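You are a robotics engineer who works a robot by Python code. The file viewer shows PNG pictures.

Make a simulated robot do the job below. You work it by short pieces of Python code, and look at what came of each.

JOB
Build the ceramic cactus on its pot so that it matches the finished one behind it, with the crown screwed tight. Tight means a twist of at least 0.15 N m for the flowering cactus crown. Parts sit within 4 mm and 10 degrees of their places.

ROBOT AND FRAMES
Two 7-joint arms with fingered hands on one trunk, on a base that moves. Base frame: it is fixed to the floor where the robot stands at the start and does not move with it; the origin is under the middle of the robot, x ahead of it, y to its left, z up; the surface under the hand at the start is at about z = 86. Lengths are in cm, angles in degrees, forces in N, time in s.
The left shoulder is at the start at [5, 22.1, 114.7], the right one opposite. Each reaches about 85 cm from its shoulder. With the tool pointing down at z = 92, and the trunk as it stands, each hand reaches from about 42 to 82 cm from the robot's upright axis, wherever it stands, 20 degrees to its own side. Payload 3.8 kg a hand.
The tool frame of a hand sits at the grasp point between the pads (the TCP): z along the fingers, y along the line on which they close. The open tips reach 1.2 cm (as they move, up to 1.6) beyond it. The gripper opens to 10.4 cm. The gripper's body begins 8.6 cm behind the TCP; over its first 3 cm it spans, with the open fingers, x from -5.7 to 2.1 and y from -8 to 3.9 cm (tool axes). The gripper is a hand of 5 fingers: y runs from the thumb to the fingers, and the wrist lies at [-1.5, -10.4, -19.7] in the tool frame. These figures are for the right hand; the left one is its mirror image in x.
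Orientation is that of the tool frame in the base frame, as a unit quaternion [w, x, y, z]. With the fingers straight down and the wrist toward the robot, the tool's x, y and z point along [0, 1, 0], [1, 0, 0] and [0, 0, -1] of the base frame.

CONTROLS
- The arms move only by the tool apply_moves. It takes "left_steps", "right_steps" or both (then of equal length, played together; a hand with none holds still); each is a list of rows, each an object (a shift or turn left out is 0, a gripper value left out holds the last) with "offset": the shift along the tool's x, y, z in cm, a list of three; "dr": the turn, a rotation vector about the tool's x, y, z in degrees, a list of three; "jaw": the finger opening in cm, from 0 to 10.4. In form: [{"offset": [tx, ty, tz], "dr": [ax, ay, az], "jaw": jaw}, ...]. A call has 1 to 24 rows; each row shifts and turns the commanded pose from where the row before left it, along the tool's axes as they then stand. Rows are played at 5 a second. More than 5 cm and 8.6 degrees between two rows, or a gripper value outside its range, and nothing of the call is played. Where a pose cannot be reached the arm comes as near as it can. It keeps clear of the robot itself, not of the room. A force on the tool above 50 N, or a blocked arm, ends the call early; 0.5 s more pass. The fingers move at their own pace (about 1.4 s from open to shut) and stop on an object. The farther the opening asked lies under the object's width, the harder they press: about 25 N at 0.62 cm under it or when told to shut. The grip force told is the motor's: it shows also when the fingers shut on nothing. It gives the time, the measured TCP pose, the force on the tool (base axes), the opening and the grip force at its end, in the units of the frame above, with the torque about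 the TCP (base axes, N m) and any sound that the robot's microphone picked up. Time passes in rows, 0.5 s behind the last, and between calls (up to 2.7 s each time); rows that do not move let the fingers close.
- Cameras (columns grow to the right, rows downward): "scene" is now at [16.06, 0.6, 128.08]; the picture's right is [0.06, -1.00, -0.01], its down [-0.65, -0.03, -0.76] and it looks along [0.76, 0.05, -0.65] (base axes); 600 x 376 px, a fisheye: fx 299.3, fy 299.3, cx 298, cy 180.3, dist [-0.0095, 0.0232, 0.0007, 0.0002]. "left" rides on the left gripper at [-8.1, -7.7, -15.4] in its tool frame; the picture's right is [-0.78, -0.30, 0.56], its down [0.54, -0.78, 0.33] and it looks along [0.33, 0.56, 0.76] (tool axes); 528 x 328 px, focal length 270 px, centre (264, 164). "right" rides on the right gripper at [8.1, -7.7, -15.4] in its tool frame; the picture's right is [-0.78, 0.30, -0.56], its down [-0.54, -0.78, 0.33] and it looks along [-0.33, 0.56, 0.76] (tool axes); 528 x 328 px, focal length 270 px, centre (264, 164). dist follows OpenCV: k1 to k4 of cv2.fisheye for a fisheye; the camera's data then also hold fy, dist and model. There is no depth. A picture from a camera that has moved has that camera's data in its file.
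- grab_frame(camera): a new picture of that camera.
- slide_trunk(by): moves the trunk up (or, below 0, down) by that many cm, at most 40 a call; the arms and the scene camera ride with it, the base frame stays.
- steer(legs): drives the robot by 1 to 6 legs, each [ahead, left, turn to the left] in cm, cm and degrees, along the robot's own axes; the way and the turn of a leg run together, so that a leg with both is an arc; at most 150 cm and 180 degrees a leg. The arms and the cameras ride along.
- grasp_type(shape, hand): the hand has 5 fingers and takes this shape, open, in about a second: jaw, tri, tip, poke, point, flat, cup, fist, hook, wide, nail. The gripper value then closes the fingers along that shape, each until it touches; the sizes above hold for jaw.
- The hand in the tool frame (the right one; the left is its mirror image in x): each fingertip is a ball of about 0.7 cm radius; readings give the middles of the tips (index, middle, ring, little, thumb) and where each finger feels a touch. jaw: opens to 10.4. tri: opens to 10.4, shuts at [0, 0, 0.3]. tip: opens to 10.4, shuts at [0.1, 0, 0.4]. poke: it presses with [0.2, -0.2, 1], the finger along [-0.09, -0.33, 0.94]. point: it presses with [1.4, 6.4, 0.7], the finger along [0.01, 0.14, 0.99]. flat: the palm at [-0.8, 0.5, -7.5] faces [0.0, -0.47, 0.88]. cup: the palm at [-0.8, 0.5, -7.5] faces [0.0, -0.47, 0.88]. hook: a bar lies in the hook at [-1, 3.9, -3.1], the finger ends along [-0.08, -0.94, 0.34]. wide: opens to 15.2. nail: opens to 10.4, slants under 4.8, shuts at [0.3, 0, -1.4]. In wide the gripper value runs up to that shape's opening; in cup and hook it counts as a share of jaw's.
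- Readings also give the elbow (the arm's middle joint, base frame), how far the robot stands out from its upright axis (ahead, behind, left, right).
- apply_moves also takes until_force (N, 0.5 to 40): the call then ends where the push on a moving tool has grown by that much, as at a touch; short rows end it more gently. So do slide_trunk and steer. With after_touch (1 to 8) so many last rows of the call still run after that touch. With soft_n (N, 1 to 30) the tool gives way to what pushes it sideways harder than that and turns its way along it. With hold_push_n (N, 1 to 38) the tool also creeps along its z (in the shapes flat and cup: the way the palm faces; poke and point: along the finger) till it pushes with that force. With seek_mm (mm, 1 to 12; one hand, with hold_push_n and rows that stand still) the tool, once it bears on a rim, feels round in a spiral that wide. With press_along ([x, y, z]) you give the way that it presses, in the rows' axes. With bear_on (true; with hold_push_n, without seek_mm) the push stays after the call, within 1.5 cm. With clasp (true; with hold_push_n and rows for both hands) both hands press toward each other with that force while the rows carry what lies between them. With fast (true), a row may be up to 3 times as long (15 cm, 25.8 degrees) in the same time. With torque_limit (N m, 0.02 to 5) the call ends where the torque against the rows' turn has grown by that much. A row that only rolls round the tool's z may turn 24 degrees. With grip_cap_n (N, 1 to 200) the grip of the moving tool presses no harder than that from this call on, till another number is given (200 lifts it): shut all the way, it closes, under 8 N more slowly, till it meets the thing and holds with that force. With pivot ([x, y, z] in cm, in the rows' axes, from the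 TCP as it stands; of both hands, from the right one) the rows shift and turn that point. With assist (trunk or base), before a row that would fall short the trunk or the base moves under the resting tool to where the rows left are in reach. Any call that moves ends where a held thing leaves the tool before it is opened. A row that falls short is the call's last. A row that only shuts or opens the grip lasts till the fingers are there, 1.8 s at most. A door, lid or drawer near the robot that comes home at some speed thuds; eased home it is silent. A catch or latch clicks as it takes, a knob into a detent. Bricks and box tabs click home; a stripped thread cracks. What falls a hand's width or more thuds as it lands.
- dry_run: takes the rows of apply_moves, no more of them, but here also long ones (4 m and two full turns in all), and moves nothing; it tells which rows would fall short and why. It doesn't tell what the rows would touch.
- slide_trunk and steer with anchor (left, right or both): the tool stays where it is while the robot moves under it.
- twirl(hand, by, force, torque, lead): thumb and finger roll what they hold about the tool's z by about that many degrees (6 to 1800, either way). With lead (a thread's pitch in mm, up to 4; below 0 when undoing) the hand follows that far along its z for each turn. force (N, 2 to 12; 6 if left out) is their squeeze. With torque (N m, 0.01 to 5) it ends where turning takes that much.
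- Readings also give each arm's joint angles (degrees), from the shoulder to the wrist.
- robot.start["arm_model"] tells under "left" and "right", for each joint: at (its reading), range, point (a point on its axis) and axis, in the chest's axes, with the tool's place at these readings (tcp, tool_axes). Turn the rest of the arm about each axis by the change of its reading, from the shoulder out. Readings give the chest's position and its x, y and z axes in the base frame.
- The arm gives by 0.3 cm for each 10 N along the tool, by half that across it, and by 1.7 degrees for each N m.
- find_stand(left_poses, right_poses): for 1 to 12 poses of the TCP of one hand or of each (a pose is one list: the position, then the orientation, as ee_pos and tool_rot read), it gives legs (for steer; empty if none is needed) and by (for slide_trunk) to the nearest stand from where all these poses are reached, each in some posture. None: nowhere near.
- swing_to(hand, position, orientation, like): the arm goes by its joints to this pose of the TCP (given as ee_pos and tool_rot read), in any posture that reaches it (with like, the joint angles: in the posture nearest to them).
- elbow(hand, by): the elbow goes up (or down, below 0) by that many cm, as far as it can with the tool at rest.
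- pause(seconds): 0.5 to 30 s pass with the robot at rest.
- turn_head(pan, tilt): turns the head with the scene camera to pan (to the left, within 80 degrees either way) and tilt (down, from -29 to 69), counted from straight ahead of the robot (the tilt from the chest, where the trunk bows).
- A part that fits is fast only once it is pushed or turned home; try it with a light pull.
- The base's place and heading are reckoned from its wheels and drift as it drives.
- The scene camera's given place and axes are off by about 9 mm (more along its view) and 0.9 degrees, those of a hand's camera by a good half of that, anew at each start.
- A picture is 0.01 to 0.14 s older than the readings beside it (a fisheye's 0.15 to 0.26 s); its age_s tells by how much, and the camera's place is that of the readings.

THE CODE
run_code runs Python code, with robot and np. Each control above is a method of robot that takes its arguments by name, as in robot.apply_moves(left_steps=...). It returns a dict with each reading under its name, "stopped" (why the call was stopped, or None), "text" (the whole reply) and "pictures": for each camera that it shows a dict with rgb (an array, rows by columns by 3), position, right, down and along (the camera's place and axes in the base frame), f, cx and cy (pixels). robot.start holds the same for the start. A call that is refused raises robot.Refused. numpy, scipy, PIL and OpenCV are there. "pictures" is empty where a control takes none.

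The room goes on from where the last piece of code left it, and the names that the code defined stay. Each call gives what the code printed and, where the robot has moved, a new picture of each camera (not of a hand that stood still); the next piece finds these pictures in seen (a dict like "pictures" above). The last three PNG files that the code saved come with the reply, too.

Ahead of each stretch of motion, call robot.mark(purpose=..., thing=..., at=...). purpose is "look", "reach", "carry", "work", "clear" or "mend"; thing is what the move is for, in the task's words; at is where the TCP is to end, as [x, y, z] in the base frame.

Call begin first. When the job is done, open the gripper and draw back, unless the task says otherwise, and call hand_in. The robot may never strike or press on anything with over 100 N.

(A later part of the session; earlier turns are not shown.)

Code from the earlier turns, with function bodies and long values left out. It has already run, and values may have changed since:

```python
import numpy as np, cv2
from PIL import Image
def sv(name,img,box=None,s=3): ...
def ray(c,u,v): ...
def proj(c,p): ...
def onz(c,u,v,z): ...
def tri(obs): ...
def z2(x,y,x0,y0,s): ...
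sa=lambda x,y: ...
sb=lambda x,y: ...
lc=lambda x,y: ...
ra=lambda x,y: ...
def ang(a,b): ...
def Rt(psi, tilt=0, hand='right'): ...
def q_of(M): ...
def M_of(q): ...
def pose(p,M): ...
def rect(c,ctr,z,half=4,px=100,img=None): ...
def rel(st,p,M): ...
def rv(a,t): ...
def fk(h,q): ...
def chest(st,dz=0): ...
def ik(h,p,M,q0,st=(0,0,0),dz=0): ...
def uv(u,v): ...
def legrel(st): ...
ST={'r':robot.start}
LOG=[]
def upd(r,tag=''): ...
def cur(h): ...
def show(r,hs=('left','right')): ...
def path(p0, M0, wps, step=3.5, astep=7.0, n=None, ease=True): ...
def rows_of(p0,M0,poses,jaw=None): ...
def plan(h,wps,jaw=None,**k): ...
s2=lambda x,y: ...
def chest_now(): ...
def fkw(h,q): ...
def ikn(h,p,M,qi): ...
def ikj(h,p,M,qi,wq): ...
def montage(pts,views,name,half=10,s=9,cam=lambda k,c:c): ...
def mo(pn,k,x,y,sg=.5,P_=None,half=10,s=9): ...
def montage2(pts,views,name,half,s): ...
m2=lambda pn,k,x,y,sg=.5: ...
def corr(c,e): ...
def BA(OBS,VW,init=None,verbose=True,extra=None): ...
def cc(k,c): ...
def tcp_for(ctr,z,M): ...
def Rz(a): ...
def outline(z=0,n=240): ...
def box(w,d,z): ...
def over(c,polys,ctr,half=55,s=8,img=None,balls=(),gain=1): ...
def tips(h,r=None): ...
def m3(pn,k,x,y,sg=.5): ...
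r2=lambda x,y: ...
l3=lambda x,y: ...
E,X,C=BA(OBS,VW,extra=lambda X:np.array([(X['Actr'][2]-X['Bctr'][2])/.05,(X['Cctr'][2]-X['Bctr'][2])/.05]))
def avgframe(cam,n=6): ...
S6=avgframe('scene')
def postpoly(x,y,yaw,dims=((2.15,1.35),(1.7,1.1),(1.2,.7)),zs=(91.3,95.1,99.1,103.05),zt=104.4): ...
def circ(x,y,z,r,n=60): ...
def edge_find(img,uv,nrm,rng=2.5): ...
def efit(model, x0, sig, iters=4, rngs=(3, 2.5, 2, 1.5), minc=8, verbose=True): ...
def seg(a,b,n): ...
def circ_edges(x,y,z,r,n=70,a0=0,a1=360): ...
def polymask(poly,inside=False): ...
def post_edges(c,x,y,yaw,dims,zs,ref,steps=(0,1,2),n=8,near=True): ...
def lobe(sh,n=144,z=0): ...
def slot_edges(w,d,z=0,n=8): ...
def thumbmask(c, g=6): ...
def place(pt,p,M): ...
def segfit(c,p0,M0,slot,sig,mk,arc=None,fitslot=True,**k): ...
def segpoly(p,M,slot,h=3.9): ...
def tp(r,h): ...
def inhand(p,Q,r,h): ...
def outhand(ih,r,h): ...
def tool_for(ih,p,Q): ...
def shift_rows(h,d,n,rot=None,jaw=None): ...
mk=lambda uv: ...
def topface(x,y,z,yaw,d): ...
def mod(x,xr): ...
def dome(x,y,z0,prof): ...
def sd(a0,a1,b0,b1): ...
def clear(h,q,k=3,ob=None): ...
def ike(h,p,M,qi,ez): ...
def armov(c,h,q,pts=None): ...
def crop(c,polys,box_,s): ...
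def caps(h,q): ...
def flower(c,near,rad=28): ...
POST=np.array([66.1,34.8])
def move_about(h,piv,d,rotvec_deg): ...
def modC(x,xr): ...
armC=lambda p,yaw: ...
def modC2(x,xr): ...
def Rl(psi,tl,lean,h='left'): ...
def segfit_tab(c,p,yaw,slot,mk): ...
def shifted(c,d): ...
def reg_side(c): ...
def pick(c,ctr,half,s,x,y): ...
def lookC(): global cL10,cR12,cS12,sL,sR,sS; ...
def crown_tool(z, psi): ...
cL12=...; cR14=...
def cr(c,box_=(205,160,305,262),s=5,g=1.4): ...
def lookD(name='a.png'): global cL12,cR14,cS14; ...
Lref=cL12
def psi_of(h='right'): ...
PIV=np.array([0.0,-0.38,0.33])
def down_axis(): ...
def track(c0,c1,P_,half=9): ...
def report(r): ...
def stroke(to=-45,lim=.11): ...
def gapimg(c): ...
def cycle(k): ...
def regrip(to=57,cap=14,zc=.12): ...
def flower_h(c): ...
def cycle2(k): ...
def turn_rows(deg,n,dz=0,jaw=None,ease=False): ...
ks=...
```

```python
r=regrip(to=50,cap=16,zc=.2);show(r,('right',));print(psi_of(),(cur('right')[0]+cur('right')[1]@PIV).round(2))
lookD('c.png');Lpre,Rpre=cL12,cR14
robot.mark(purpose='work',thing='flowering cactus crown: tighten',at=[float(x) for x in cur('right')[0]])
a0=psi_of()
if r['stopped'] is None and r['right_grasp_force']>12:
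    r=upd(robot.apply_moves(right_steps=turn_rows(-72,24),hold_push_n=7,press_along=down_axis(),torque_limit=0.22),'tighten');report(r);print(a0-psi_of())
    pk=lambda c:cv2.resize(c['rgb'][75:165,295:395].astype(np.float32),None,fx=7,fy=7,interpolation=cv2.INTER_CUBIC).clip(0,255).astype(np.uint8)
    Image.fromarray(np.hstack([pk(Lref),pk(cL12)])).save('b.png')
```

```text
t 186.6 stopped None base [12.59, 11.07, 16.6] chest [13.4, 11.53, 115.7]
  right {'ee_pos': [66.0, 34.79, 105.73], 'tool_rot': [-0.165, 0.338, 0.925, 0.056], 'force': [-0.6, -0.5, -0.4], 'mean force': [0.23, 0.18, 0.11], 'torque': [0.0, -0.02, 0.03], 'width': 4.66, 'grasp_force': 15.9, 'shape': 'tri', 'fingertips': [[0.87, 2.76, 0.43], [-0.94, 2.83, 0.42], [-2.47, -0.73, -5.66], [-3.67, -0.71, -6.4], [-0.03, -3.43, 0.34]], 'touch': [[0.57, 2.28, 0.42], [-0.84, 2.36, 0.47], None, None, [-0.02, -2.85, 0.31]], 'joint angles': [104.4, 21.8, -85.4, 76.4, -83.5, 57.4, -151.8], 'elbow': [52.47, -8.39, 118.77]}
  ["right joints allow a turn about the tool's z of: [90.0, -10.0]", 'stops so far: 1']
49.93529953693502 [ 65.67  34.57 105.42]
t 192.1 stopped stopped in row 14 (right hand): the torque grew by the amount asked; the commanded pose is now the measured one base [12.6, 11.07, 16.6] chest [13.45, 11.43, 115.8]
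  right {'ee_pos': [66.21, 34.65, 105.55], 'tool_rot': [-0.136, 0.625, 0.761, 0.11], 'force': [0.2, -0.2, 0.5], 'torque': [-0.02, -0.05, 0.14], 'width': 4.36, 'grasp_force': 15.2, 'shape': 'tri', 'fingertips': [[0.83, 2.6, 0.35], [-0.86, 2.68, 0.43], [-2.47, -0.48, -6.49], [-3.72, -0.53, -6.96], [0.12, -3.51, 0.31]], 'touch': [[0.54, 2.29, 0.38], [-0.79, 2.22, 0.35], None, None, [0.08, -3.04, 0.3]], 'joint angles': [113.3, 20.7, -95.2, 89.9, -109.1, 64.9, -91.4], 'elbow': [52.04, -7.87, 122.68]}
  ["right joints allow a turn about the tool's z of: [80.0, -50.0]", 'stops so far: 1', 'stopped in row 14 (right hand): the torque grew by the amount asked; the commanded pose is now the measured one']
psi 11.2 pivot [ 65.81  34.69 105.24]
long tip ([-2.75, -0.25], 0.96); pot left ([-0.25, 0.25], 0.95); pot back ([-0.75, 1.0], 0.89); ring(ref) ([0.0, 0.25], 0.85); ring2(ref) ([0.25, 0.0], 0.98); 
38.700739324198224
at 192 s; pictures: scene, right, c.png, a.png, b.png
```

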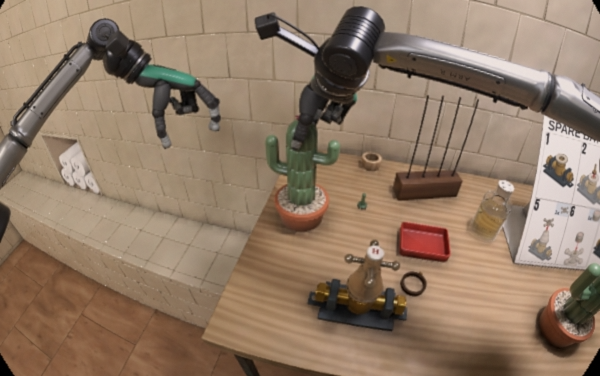

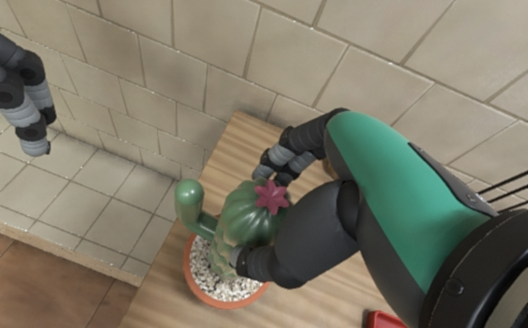

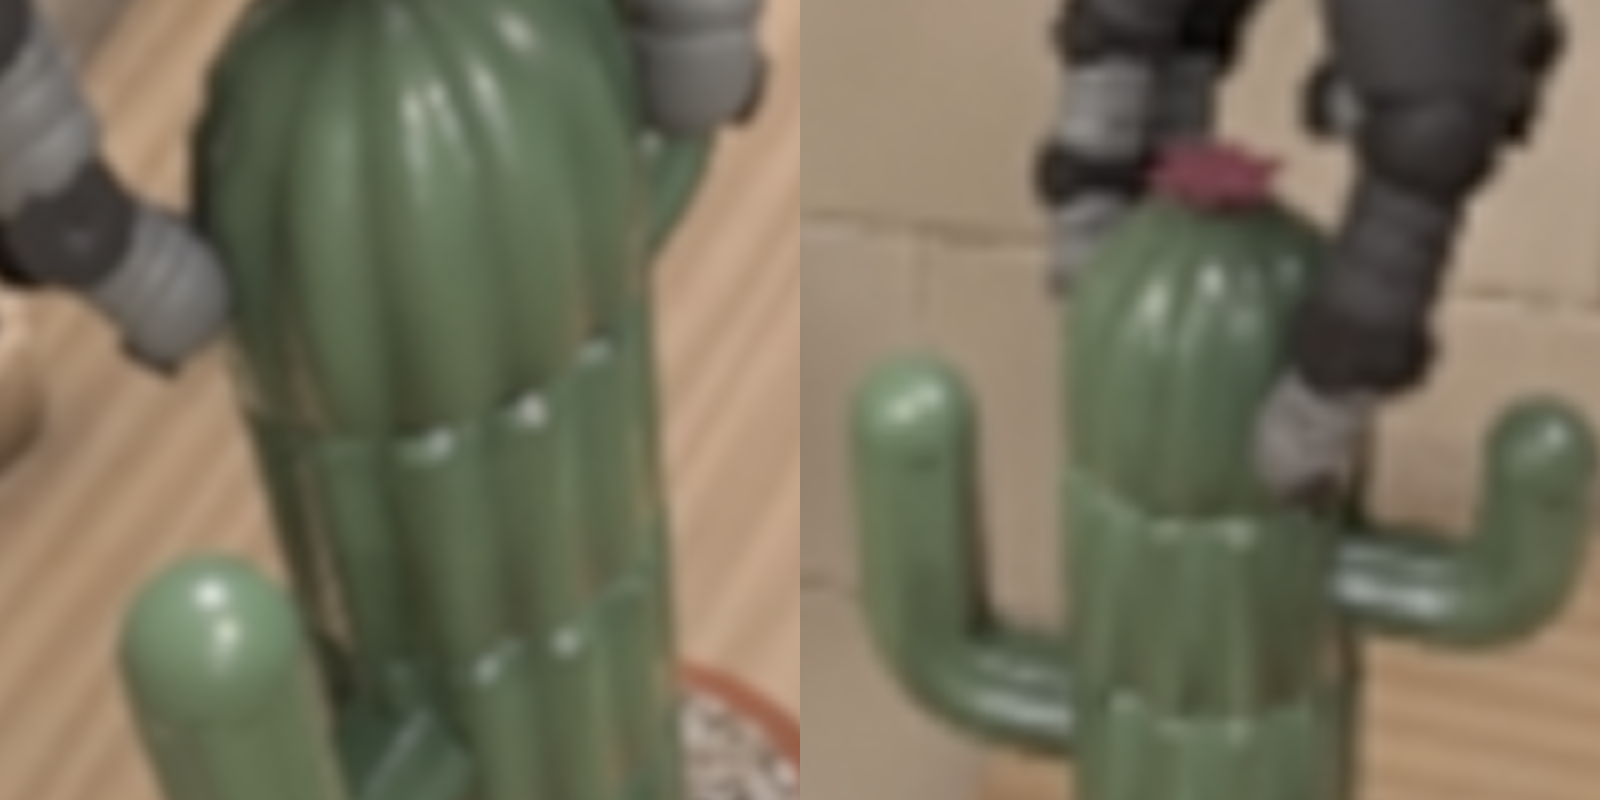

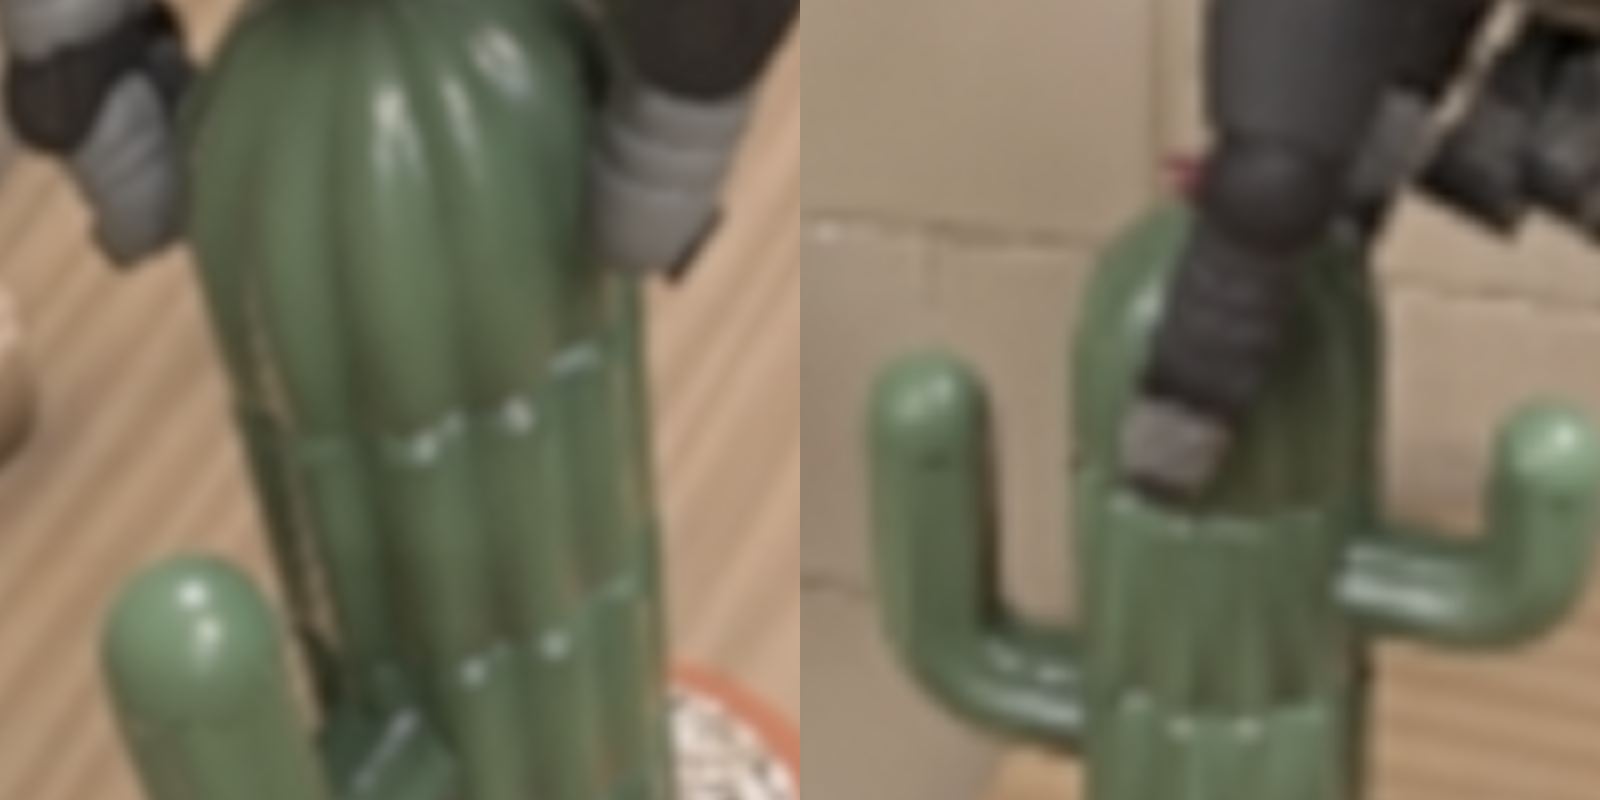

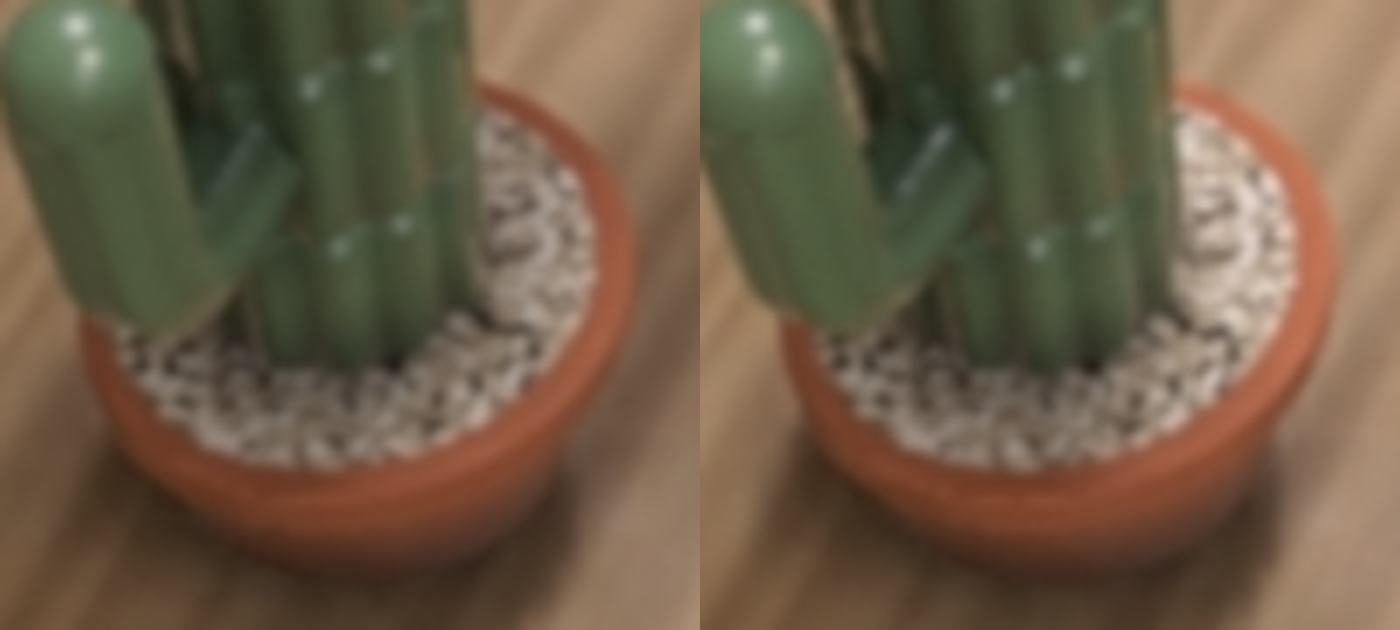

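```python
a0=psi_of()
rows=turn_rows(-13.5,9)+[{},{}]
r=upd(robot.apply_moves(right_steps=rows,hold_push_n=9,press_along=down_axis(),torque_limit=0.17),'tighten2');report(r);print(a0-psi_of())
Image.fromarray(np.hstack([pk(Lref),pk(cL12)])).save('b.png')
print(r['text'])
```

```text
t 196.1 stopped stopped in row 10 (right hand): the torque grew by the amount asked; the commanded pose is now the measured one base [12.59, 11.07, 16.6] chest [13.4, 11.45, 115.8]
  right {'ee_pos': [66.33, 34.54, 105.46], 'tool_rot': [-0.127, 0.704, 0.687, 0.125], 'force': [-1.3, -0.4, 1.5], 'torque': [0.03, 0.01, 0.21], 'width': 4.39, 'grasp_force': 15.9, 'shape': 'tri', 'fingertips': [[0.83, 2.6, 0.35], [-0.86, 2.68, 0.43], [-2.47, -0.48, -6.49], [-3.72, -0.53, -6.96], [0.03, -3.46, 0.33]], 'touch': [[0.72, 2.19, 0.32], [-0.81, 2.25, 0.36], None, None, [0.06, -3.0, 0.3]], 'joint angles': [114.7, 17.3, -96.5, 89.5, -112.2, 72.3, -77.2], 'elbow': [51.77, -6.18, 123.24]}
  ["right joints allow a turn about the tool's z of: [80.0, -70.0]", 'stops so far: 1', 'stopped in row 10 (right hand): the torque grew by the amount asked; the commanded pose is now the measured one']
psi -1.3 pivot [ 65.95  34.66 105.15]
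long tip ([-3.25, -0.25], 0.95); pot left ([-0.5, 0.25], 0.95); pot back ([-5.75, -8.0], 0.89); ring(ref) ([0.0, 0.25], 0.85); ring2(ref) ([0.0, 0.0], 0.98); 
12.561585310113362
t: 196.1
left_ee_pos: [57.92, 51.95, 106.04]
left_tool_rot: [0.067, 0.85, 0.511, -0.111]
left_force: [0.1, 0.9, -0.5]
left_torque: [-0.01, -0.03, 0.0]
left_width: 7.26
left_grasp_force: 0.2
left_shape: tri
left_fingertips: [[-0.86, 4.36, 0.3], [0.79, 4.32, 0.36], [2.47, -0.73, -5.57], [3.77, -0.8, -6.19], [-0.04, -4.47, 0.33]]
left_joint angles: [80.4, 55.9, -48.6, 81.6, 102.0, -84.8, -15.9]
left_elbow: [21.85, 61.13, 111.68]
right_ee_pos: [66.33, 34.54, 105.46]
right_tool_rot: [-0.127, 0.704, 0.687, 0.125]
right_force: [-1.3, -0.4, 1.5]
right_torque: [0.03, 0.01, 0.21]
right_width: 4.39
right_grasp_force: 15.9
right_shape: tri
right_fingertips: [[0.83, 2.6, 0.35], [-0.86, 2.68, 0.43], [-2.47, -0.48, -6.49], [-3.72, -0.53, -6.96], [0.03, -3.46, 0.33]]
right_touch: [[0.72, 2.19, 0.32], [-0.81, 2.25, 0.36], -, -, [0.06, -3.0, 0.3]]
right_joint angles: [114.7, 17.3, -96.5, 89.5, -112.2, 72.3, -77.2]
right_elbow: [51.77, -6.18, 123.24]
right joints allow a turn about the tool's z of: [80.0, -70.0]
trunk travel left (down, up): [-23.0, 22.6]
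robot x, y, heading: [12.59, 11.07, 16.6]
stands out: [63.8, 33.8, 52.3, 35.0]
chest position: [13.4, 11.45, 115.8]
chest axes: [[0.9492, 0.2846, -0.1345], [-0.2872, 0.9579, 0.0], [0.1288, 0.0386, 0.9909]]
head pan, tilt: [8.0, 30.1]
stops so far: 1
stopped in row 10 (right hand): the torque grew by the amount asked; the commanded pose is now the measured one
at 196 s; pictures: scene, right, a.png, b.png
```

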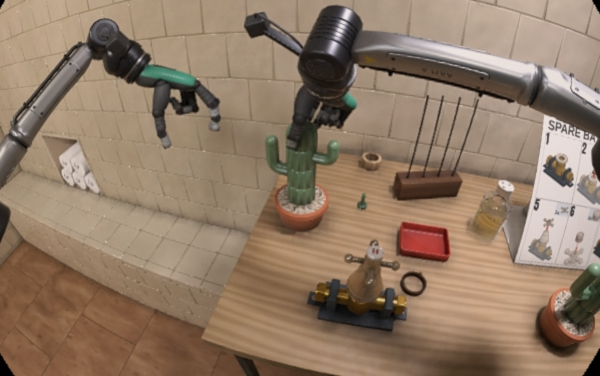

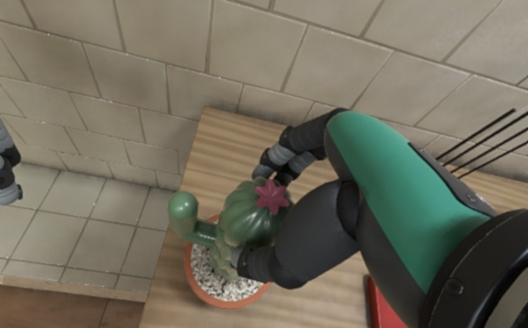

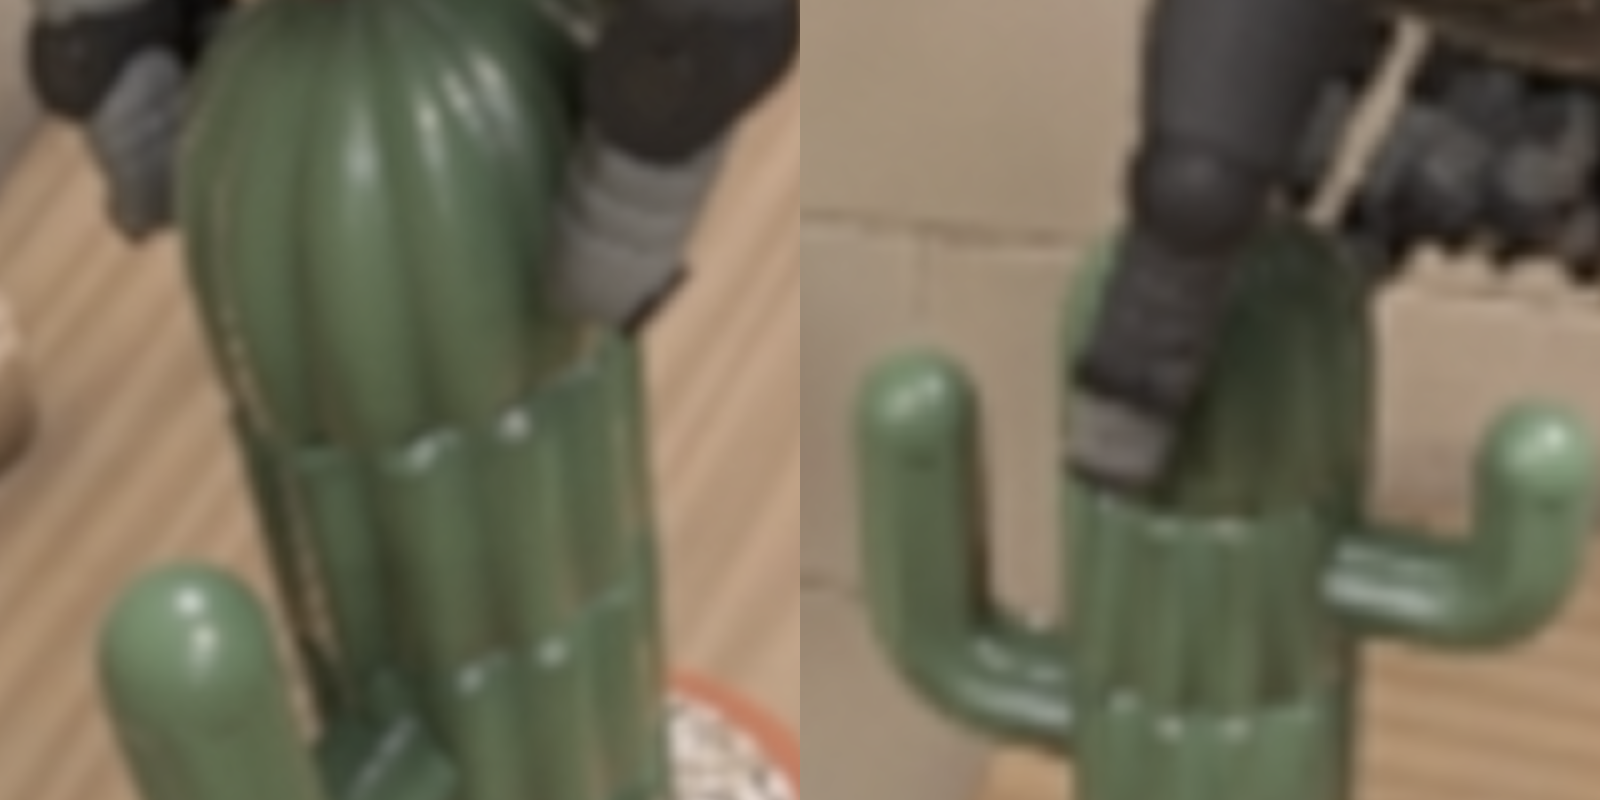

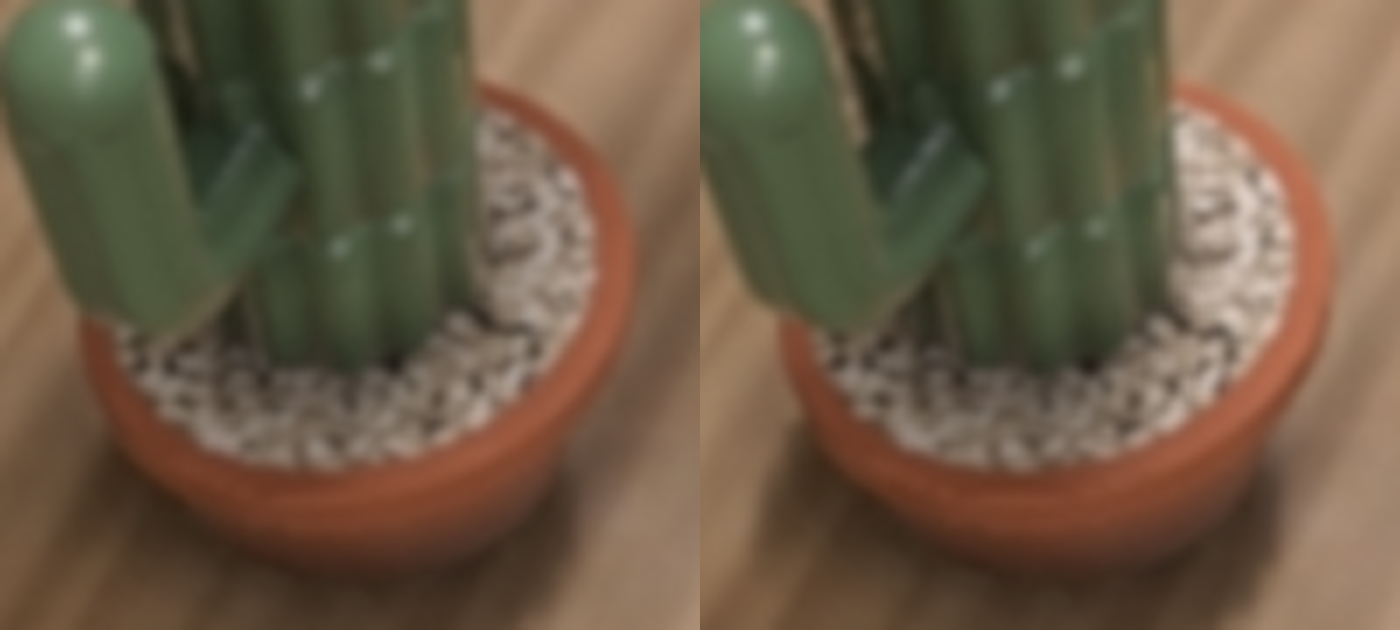

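```python
Gt=ST['r'];Rt_=cR14
robot.mark(purpose='clear',thing='flowering cactus crown',at=[57,17,113])
p0,M0=cur('right')
ps=path(p0,M0,[(p0+[0,-1,6.5],M0),([62,26,114],Rt(8,18)),([57,17,113],Rt(20,15))],step=3.2)
rows=rows_of(p0,M0,ps,7.2)
d=robot.dry_run(right_steps=rows);print(d['text'])
if 'every row is in reach' in d['text']:
    r=upd(robot.apply_moves(right_steps=[{'jaw':7.2}]+rows),'release');show(r)
    cLf,cRf,cSf=cc('l',avgframe('left')),cc('r',avgframe('right')),cc('s',avgframe('scene'))
    Image.fromarray(np.hstack([over(cRf,[],(*POST,99),half=80,s=5,gain=1.2),over(cSf,[],(*POST,98),half=66,s=6,gain=1.2)[:792,:792].repeat(1,0) if False else cv2.resize(over(cSf,[],(*POST,98),half=66,s=6,gain=1.2),(800,800))])).save('a.png')
    print(over.org)
```

```text
every row is in reach
right fingertips at the last pose, as now bent (base frame): [[59.1, 18.7, 112.7], [59.7, 17.2, 112.3], [57.8, 13.0, 118.5], [58.2, 11.7, 118.7], [53.6, 15.9, 112.6]]
t 199.8 stopped None base [12.59, 11.07, 16.6] chest [13.43, 11.46, 115.81]
  left {'ee_pos': [57.96, 51.97, 106.0], 'tool_rot': [0.067, 0.85, 0.511, -0.113], 'force': [0.0, 0.0, -0.7], 'torque': [0.03, -0.03, 0.01], 'width': 7.26, 'grasp_force': 0.1, 'shape': 'tri', 'fingertips': [[-0.86, 4.36, 0.3], [0.79, 4.32, 0.36], [2.47, -0.73, -5.57], [3.77, -0.8, -6.19], [-0.04, -4.47, 0.33]], 'joint angles': [80.4, 55.9, -48.6, 81.6, 102.0, -84.8, -16.0], 'elbow': [21.85, 61.13, 111.68]}
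  right {'ee_pos': [56.89, 17.01, 112.89], 'tool_rot': [-0.109, 0.571, 0.81, 0.076], 'force': [-0.2, 1.2, 0.0], 'torque': [0.03, 0.0, 0.01], 'width': 7.01, 'grasp_force': 0.0, 'shape': 'tri', 'fingertips': [[0.89, 4.31, 0.44], [-0.89, 4.42, 0.41], [-2.57, -0.7, -5.54], [-3.63, -0.8, -6.22], [0.05, -4.38, 0.25]], 'joint angles': [121.2, 54.3, -83.9, 124.5, -94.7, 77.2, -103.8], 'elbow': [46.93, -24.6, 123.38]}
  ["right joints allow a turn about the tool's z of: [310.0, -50.0]", 'stops so far: 1']
(234, 103, 6)
at 200 s; pictures: scene, right, a.png
```

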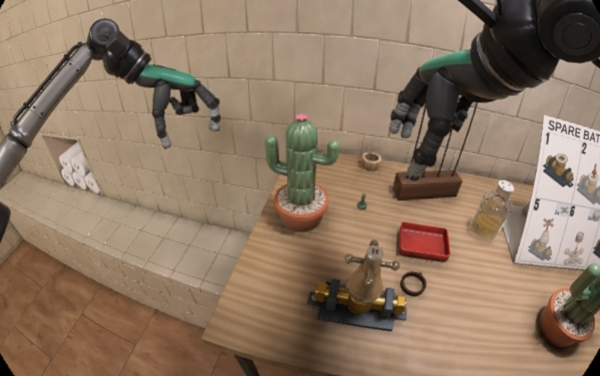

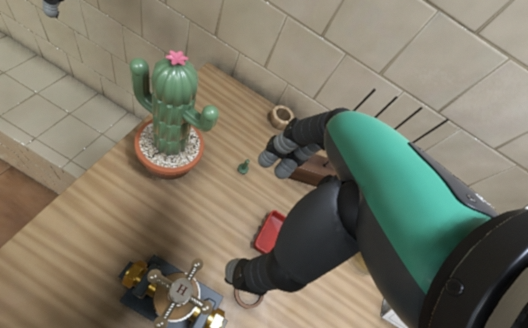

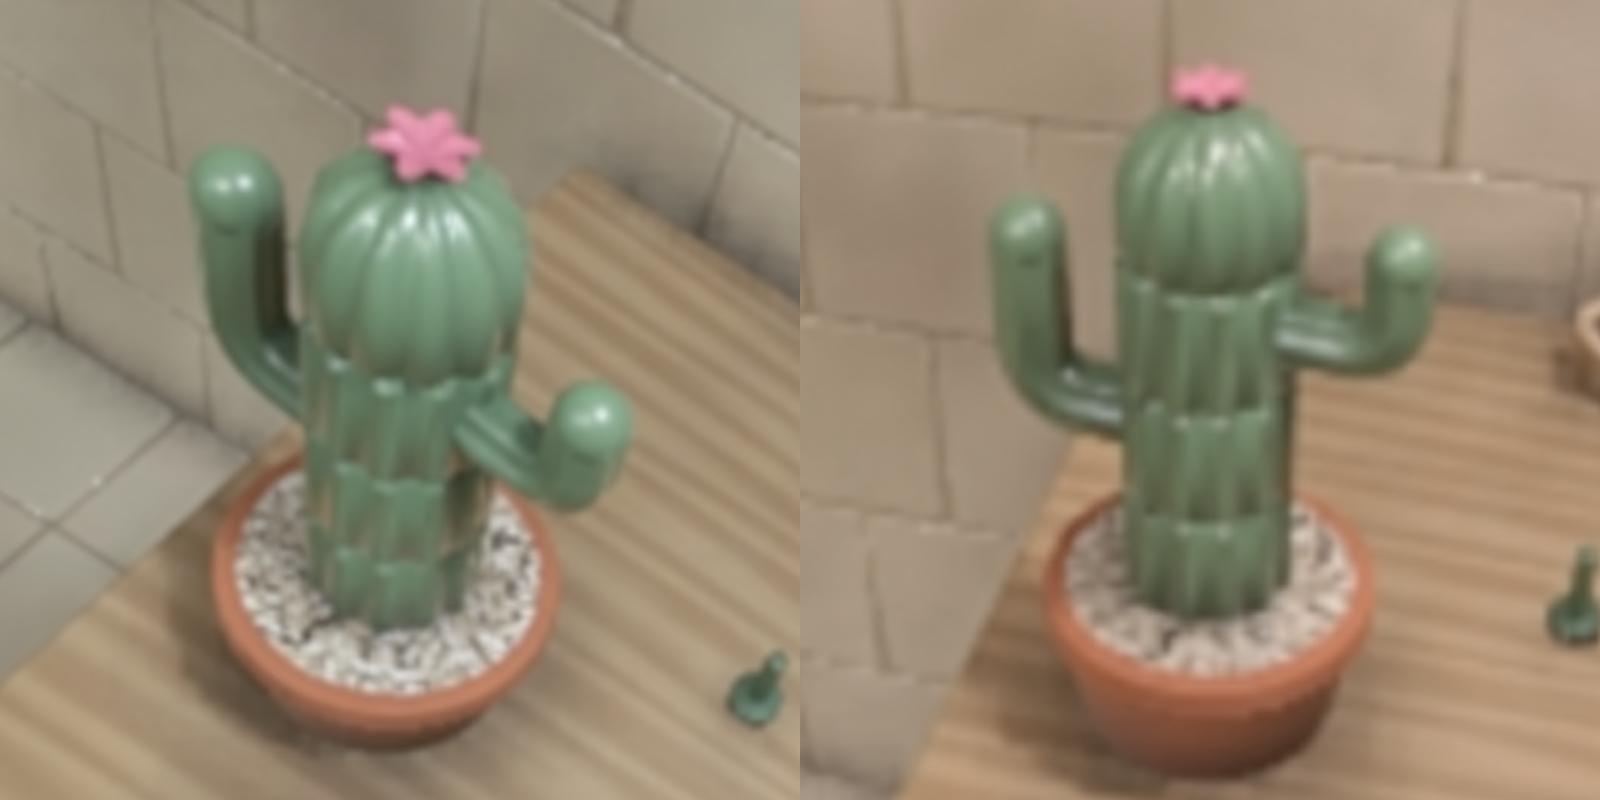

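```python
pr=lambda x,y:(cRf,*pick(cRf,(*POST,99),80,5,x,y))
psn=lambda x,y:(cSf,*pick(cSf,(*POST,98),66,6,(x-800)*792/800,y*792/800))
F={k:tri([pr(*a),psn(*b)]) for k,a,b in [('flower',(424,144),(1211,86)),('long',(236,190),(1027,232)),('short',(591,422),(1402,261))]}
print(F)
print('long',ang(F['flower'][0][:2],F['long'][0][:2]),'short',ang(F['flower'][0][:2],F['short'][0][:2]),'line',ang(F['long'][0][:2],F['short'][0][:2]))
print('model short',ang(X['mfl'][:2],X['mtip'][:2]),X['mfl'][2]-X['mtip'][2],'ours',F['flower'][0][2]-F['short'][0][2])
# by the hand camera alone, with known heights
fl=onz(*pr(424,144),108.45);lg=onz(*pr(236,190),102.95);sh=onz(*pr(591,422),104.45)
print(fl.round(2),lg.round(2),sh.round(2),ang(fl[:2],lg[:2]),ang(fl[:2],sh[:2]))
for z in (104.2,104.45,104.7): print(z,ang(fl[:2],onz(*pr(591,422),z)[:2]))
Image.fromarray(np.hstack([cv2.resize(S6['rgb'].astype(np.uint8),None,fx=1.3,fy=1.3),cv2.resize(cSf['rgb'].astype(np.uint8),None,fx=1.3,fy=1.3)])).save('a.png')
Image.fromarray(np.hstack([over(cRf,[],(*POST,100),half=60,s=7),over(cLf,[],(*POST,100),half=60,s=7)])).save('b.png')
```

```text
{'flower': (array([ 65.47,  34.26, 108.84]), [array([-0.2, -0.2]), array([0.1, 0.1])]), 'long': (array([ 65.  ,  39.78, 103.23]), [array([-0.4, -0.6]), array([0.3, 0.3])]), 'short': (array([ 65.83,  28.86, 104.7 ]), [array([-0.2, -0.2]), array([0.2, 0.1])])}
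long (np.float64(94.9), np.float64(5.54)) short (np.float64(-86.2), np.float64(5.41)) line (np.float64(-85.7), np.float64(10.95))
model short (np.float64(-78.5), np.float64(5.53)) 4.005080918050211 ours 4.140000000000001
[ 65.78  34.52 108.45] [ 65.15  39.91 102.95] [ 66.    28.93 104.45] (np.float64(96.6), np.float64(5.42)) (np.float64(-87.7), np.float64(5.6))
104.2 (np.float64(-85.9), np.float64(5.5))
104.45 (np.float64(-87.7), np.float64(5.6))
104.7 (np.float64(-89.5), np.float64(5.7))
at 200 s; pictures: a.png, b.png
```

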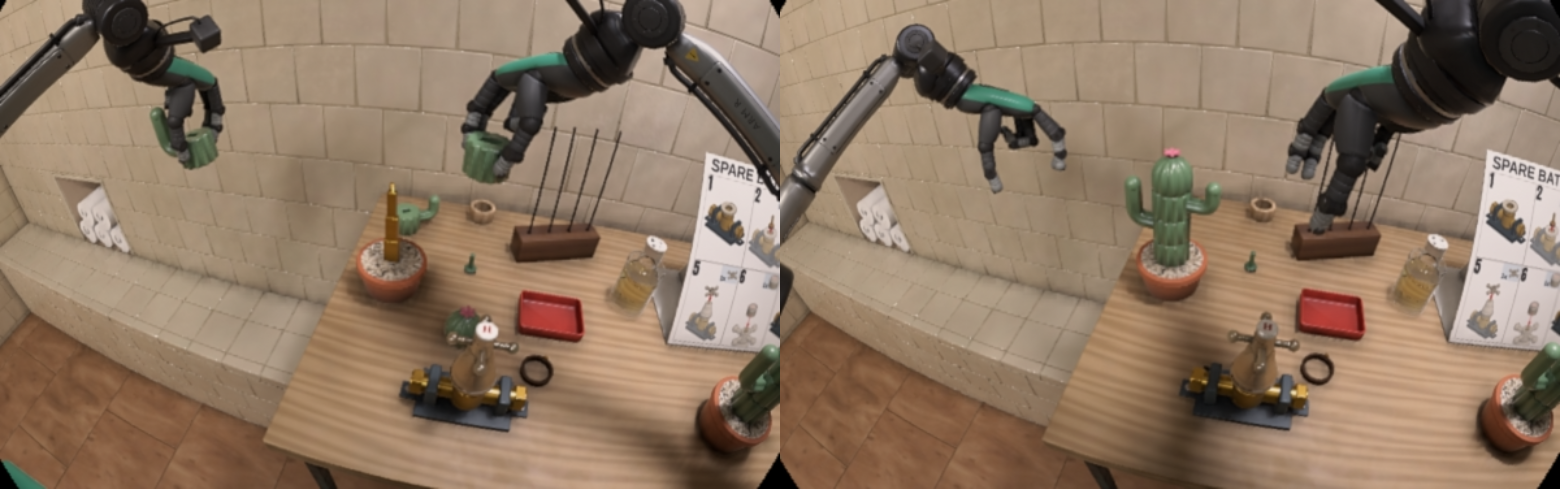

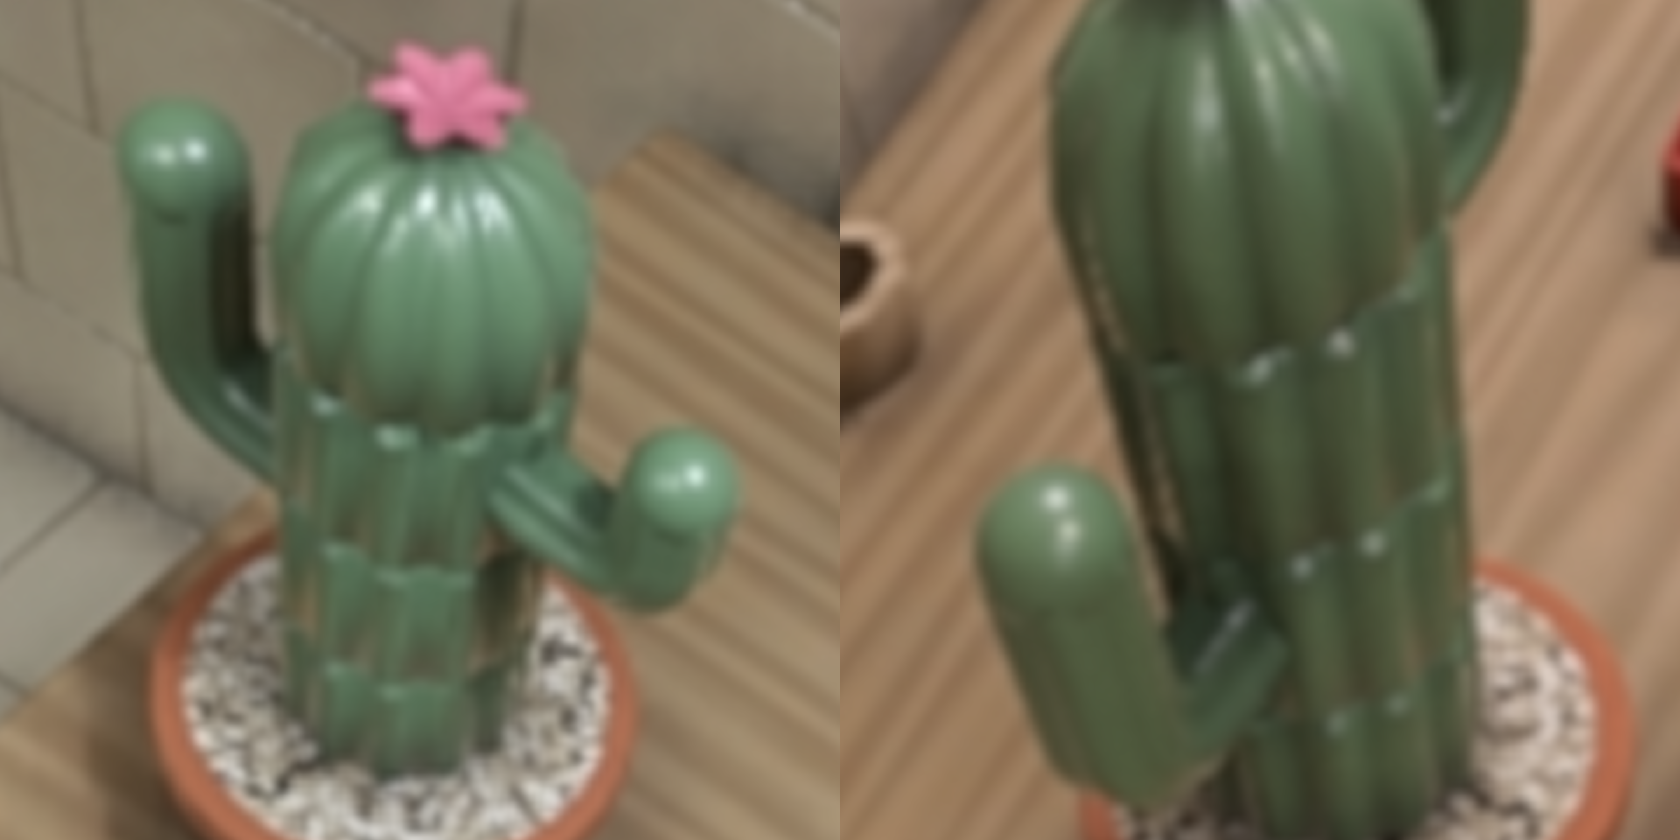

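Request:
hand_in()

```text
Handed in.
```

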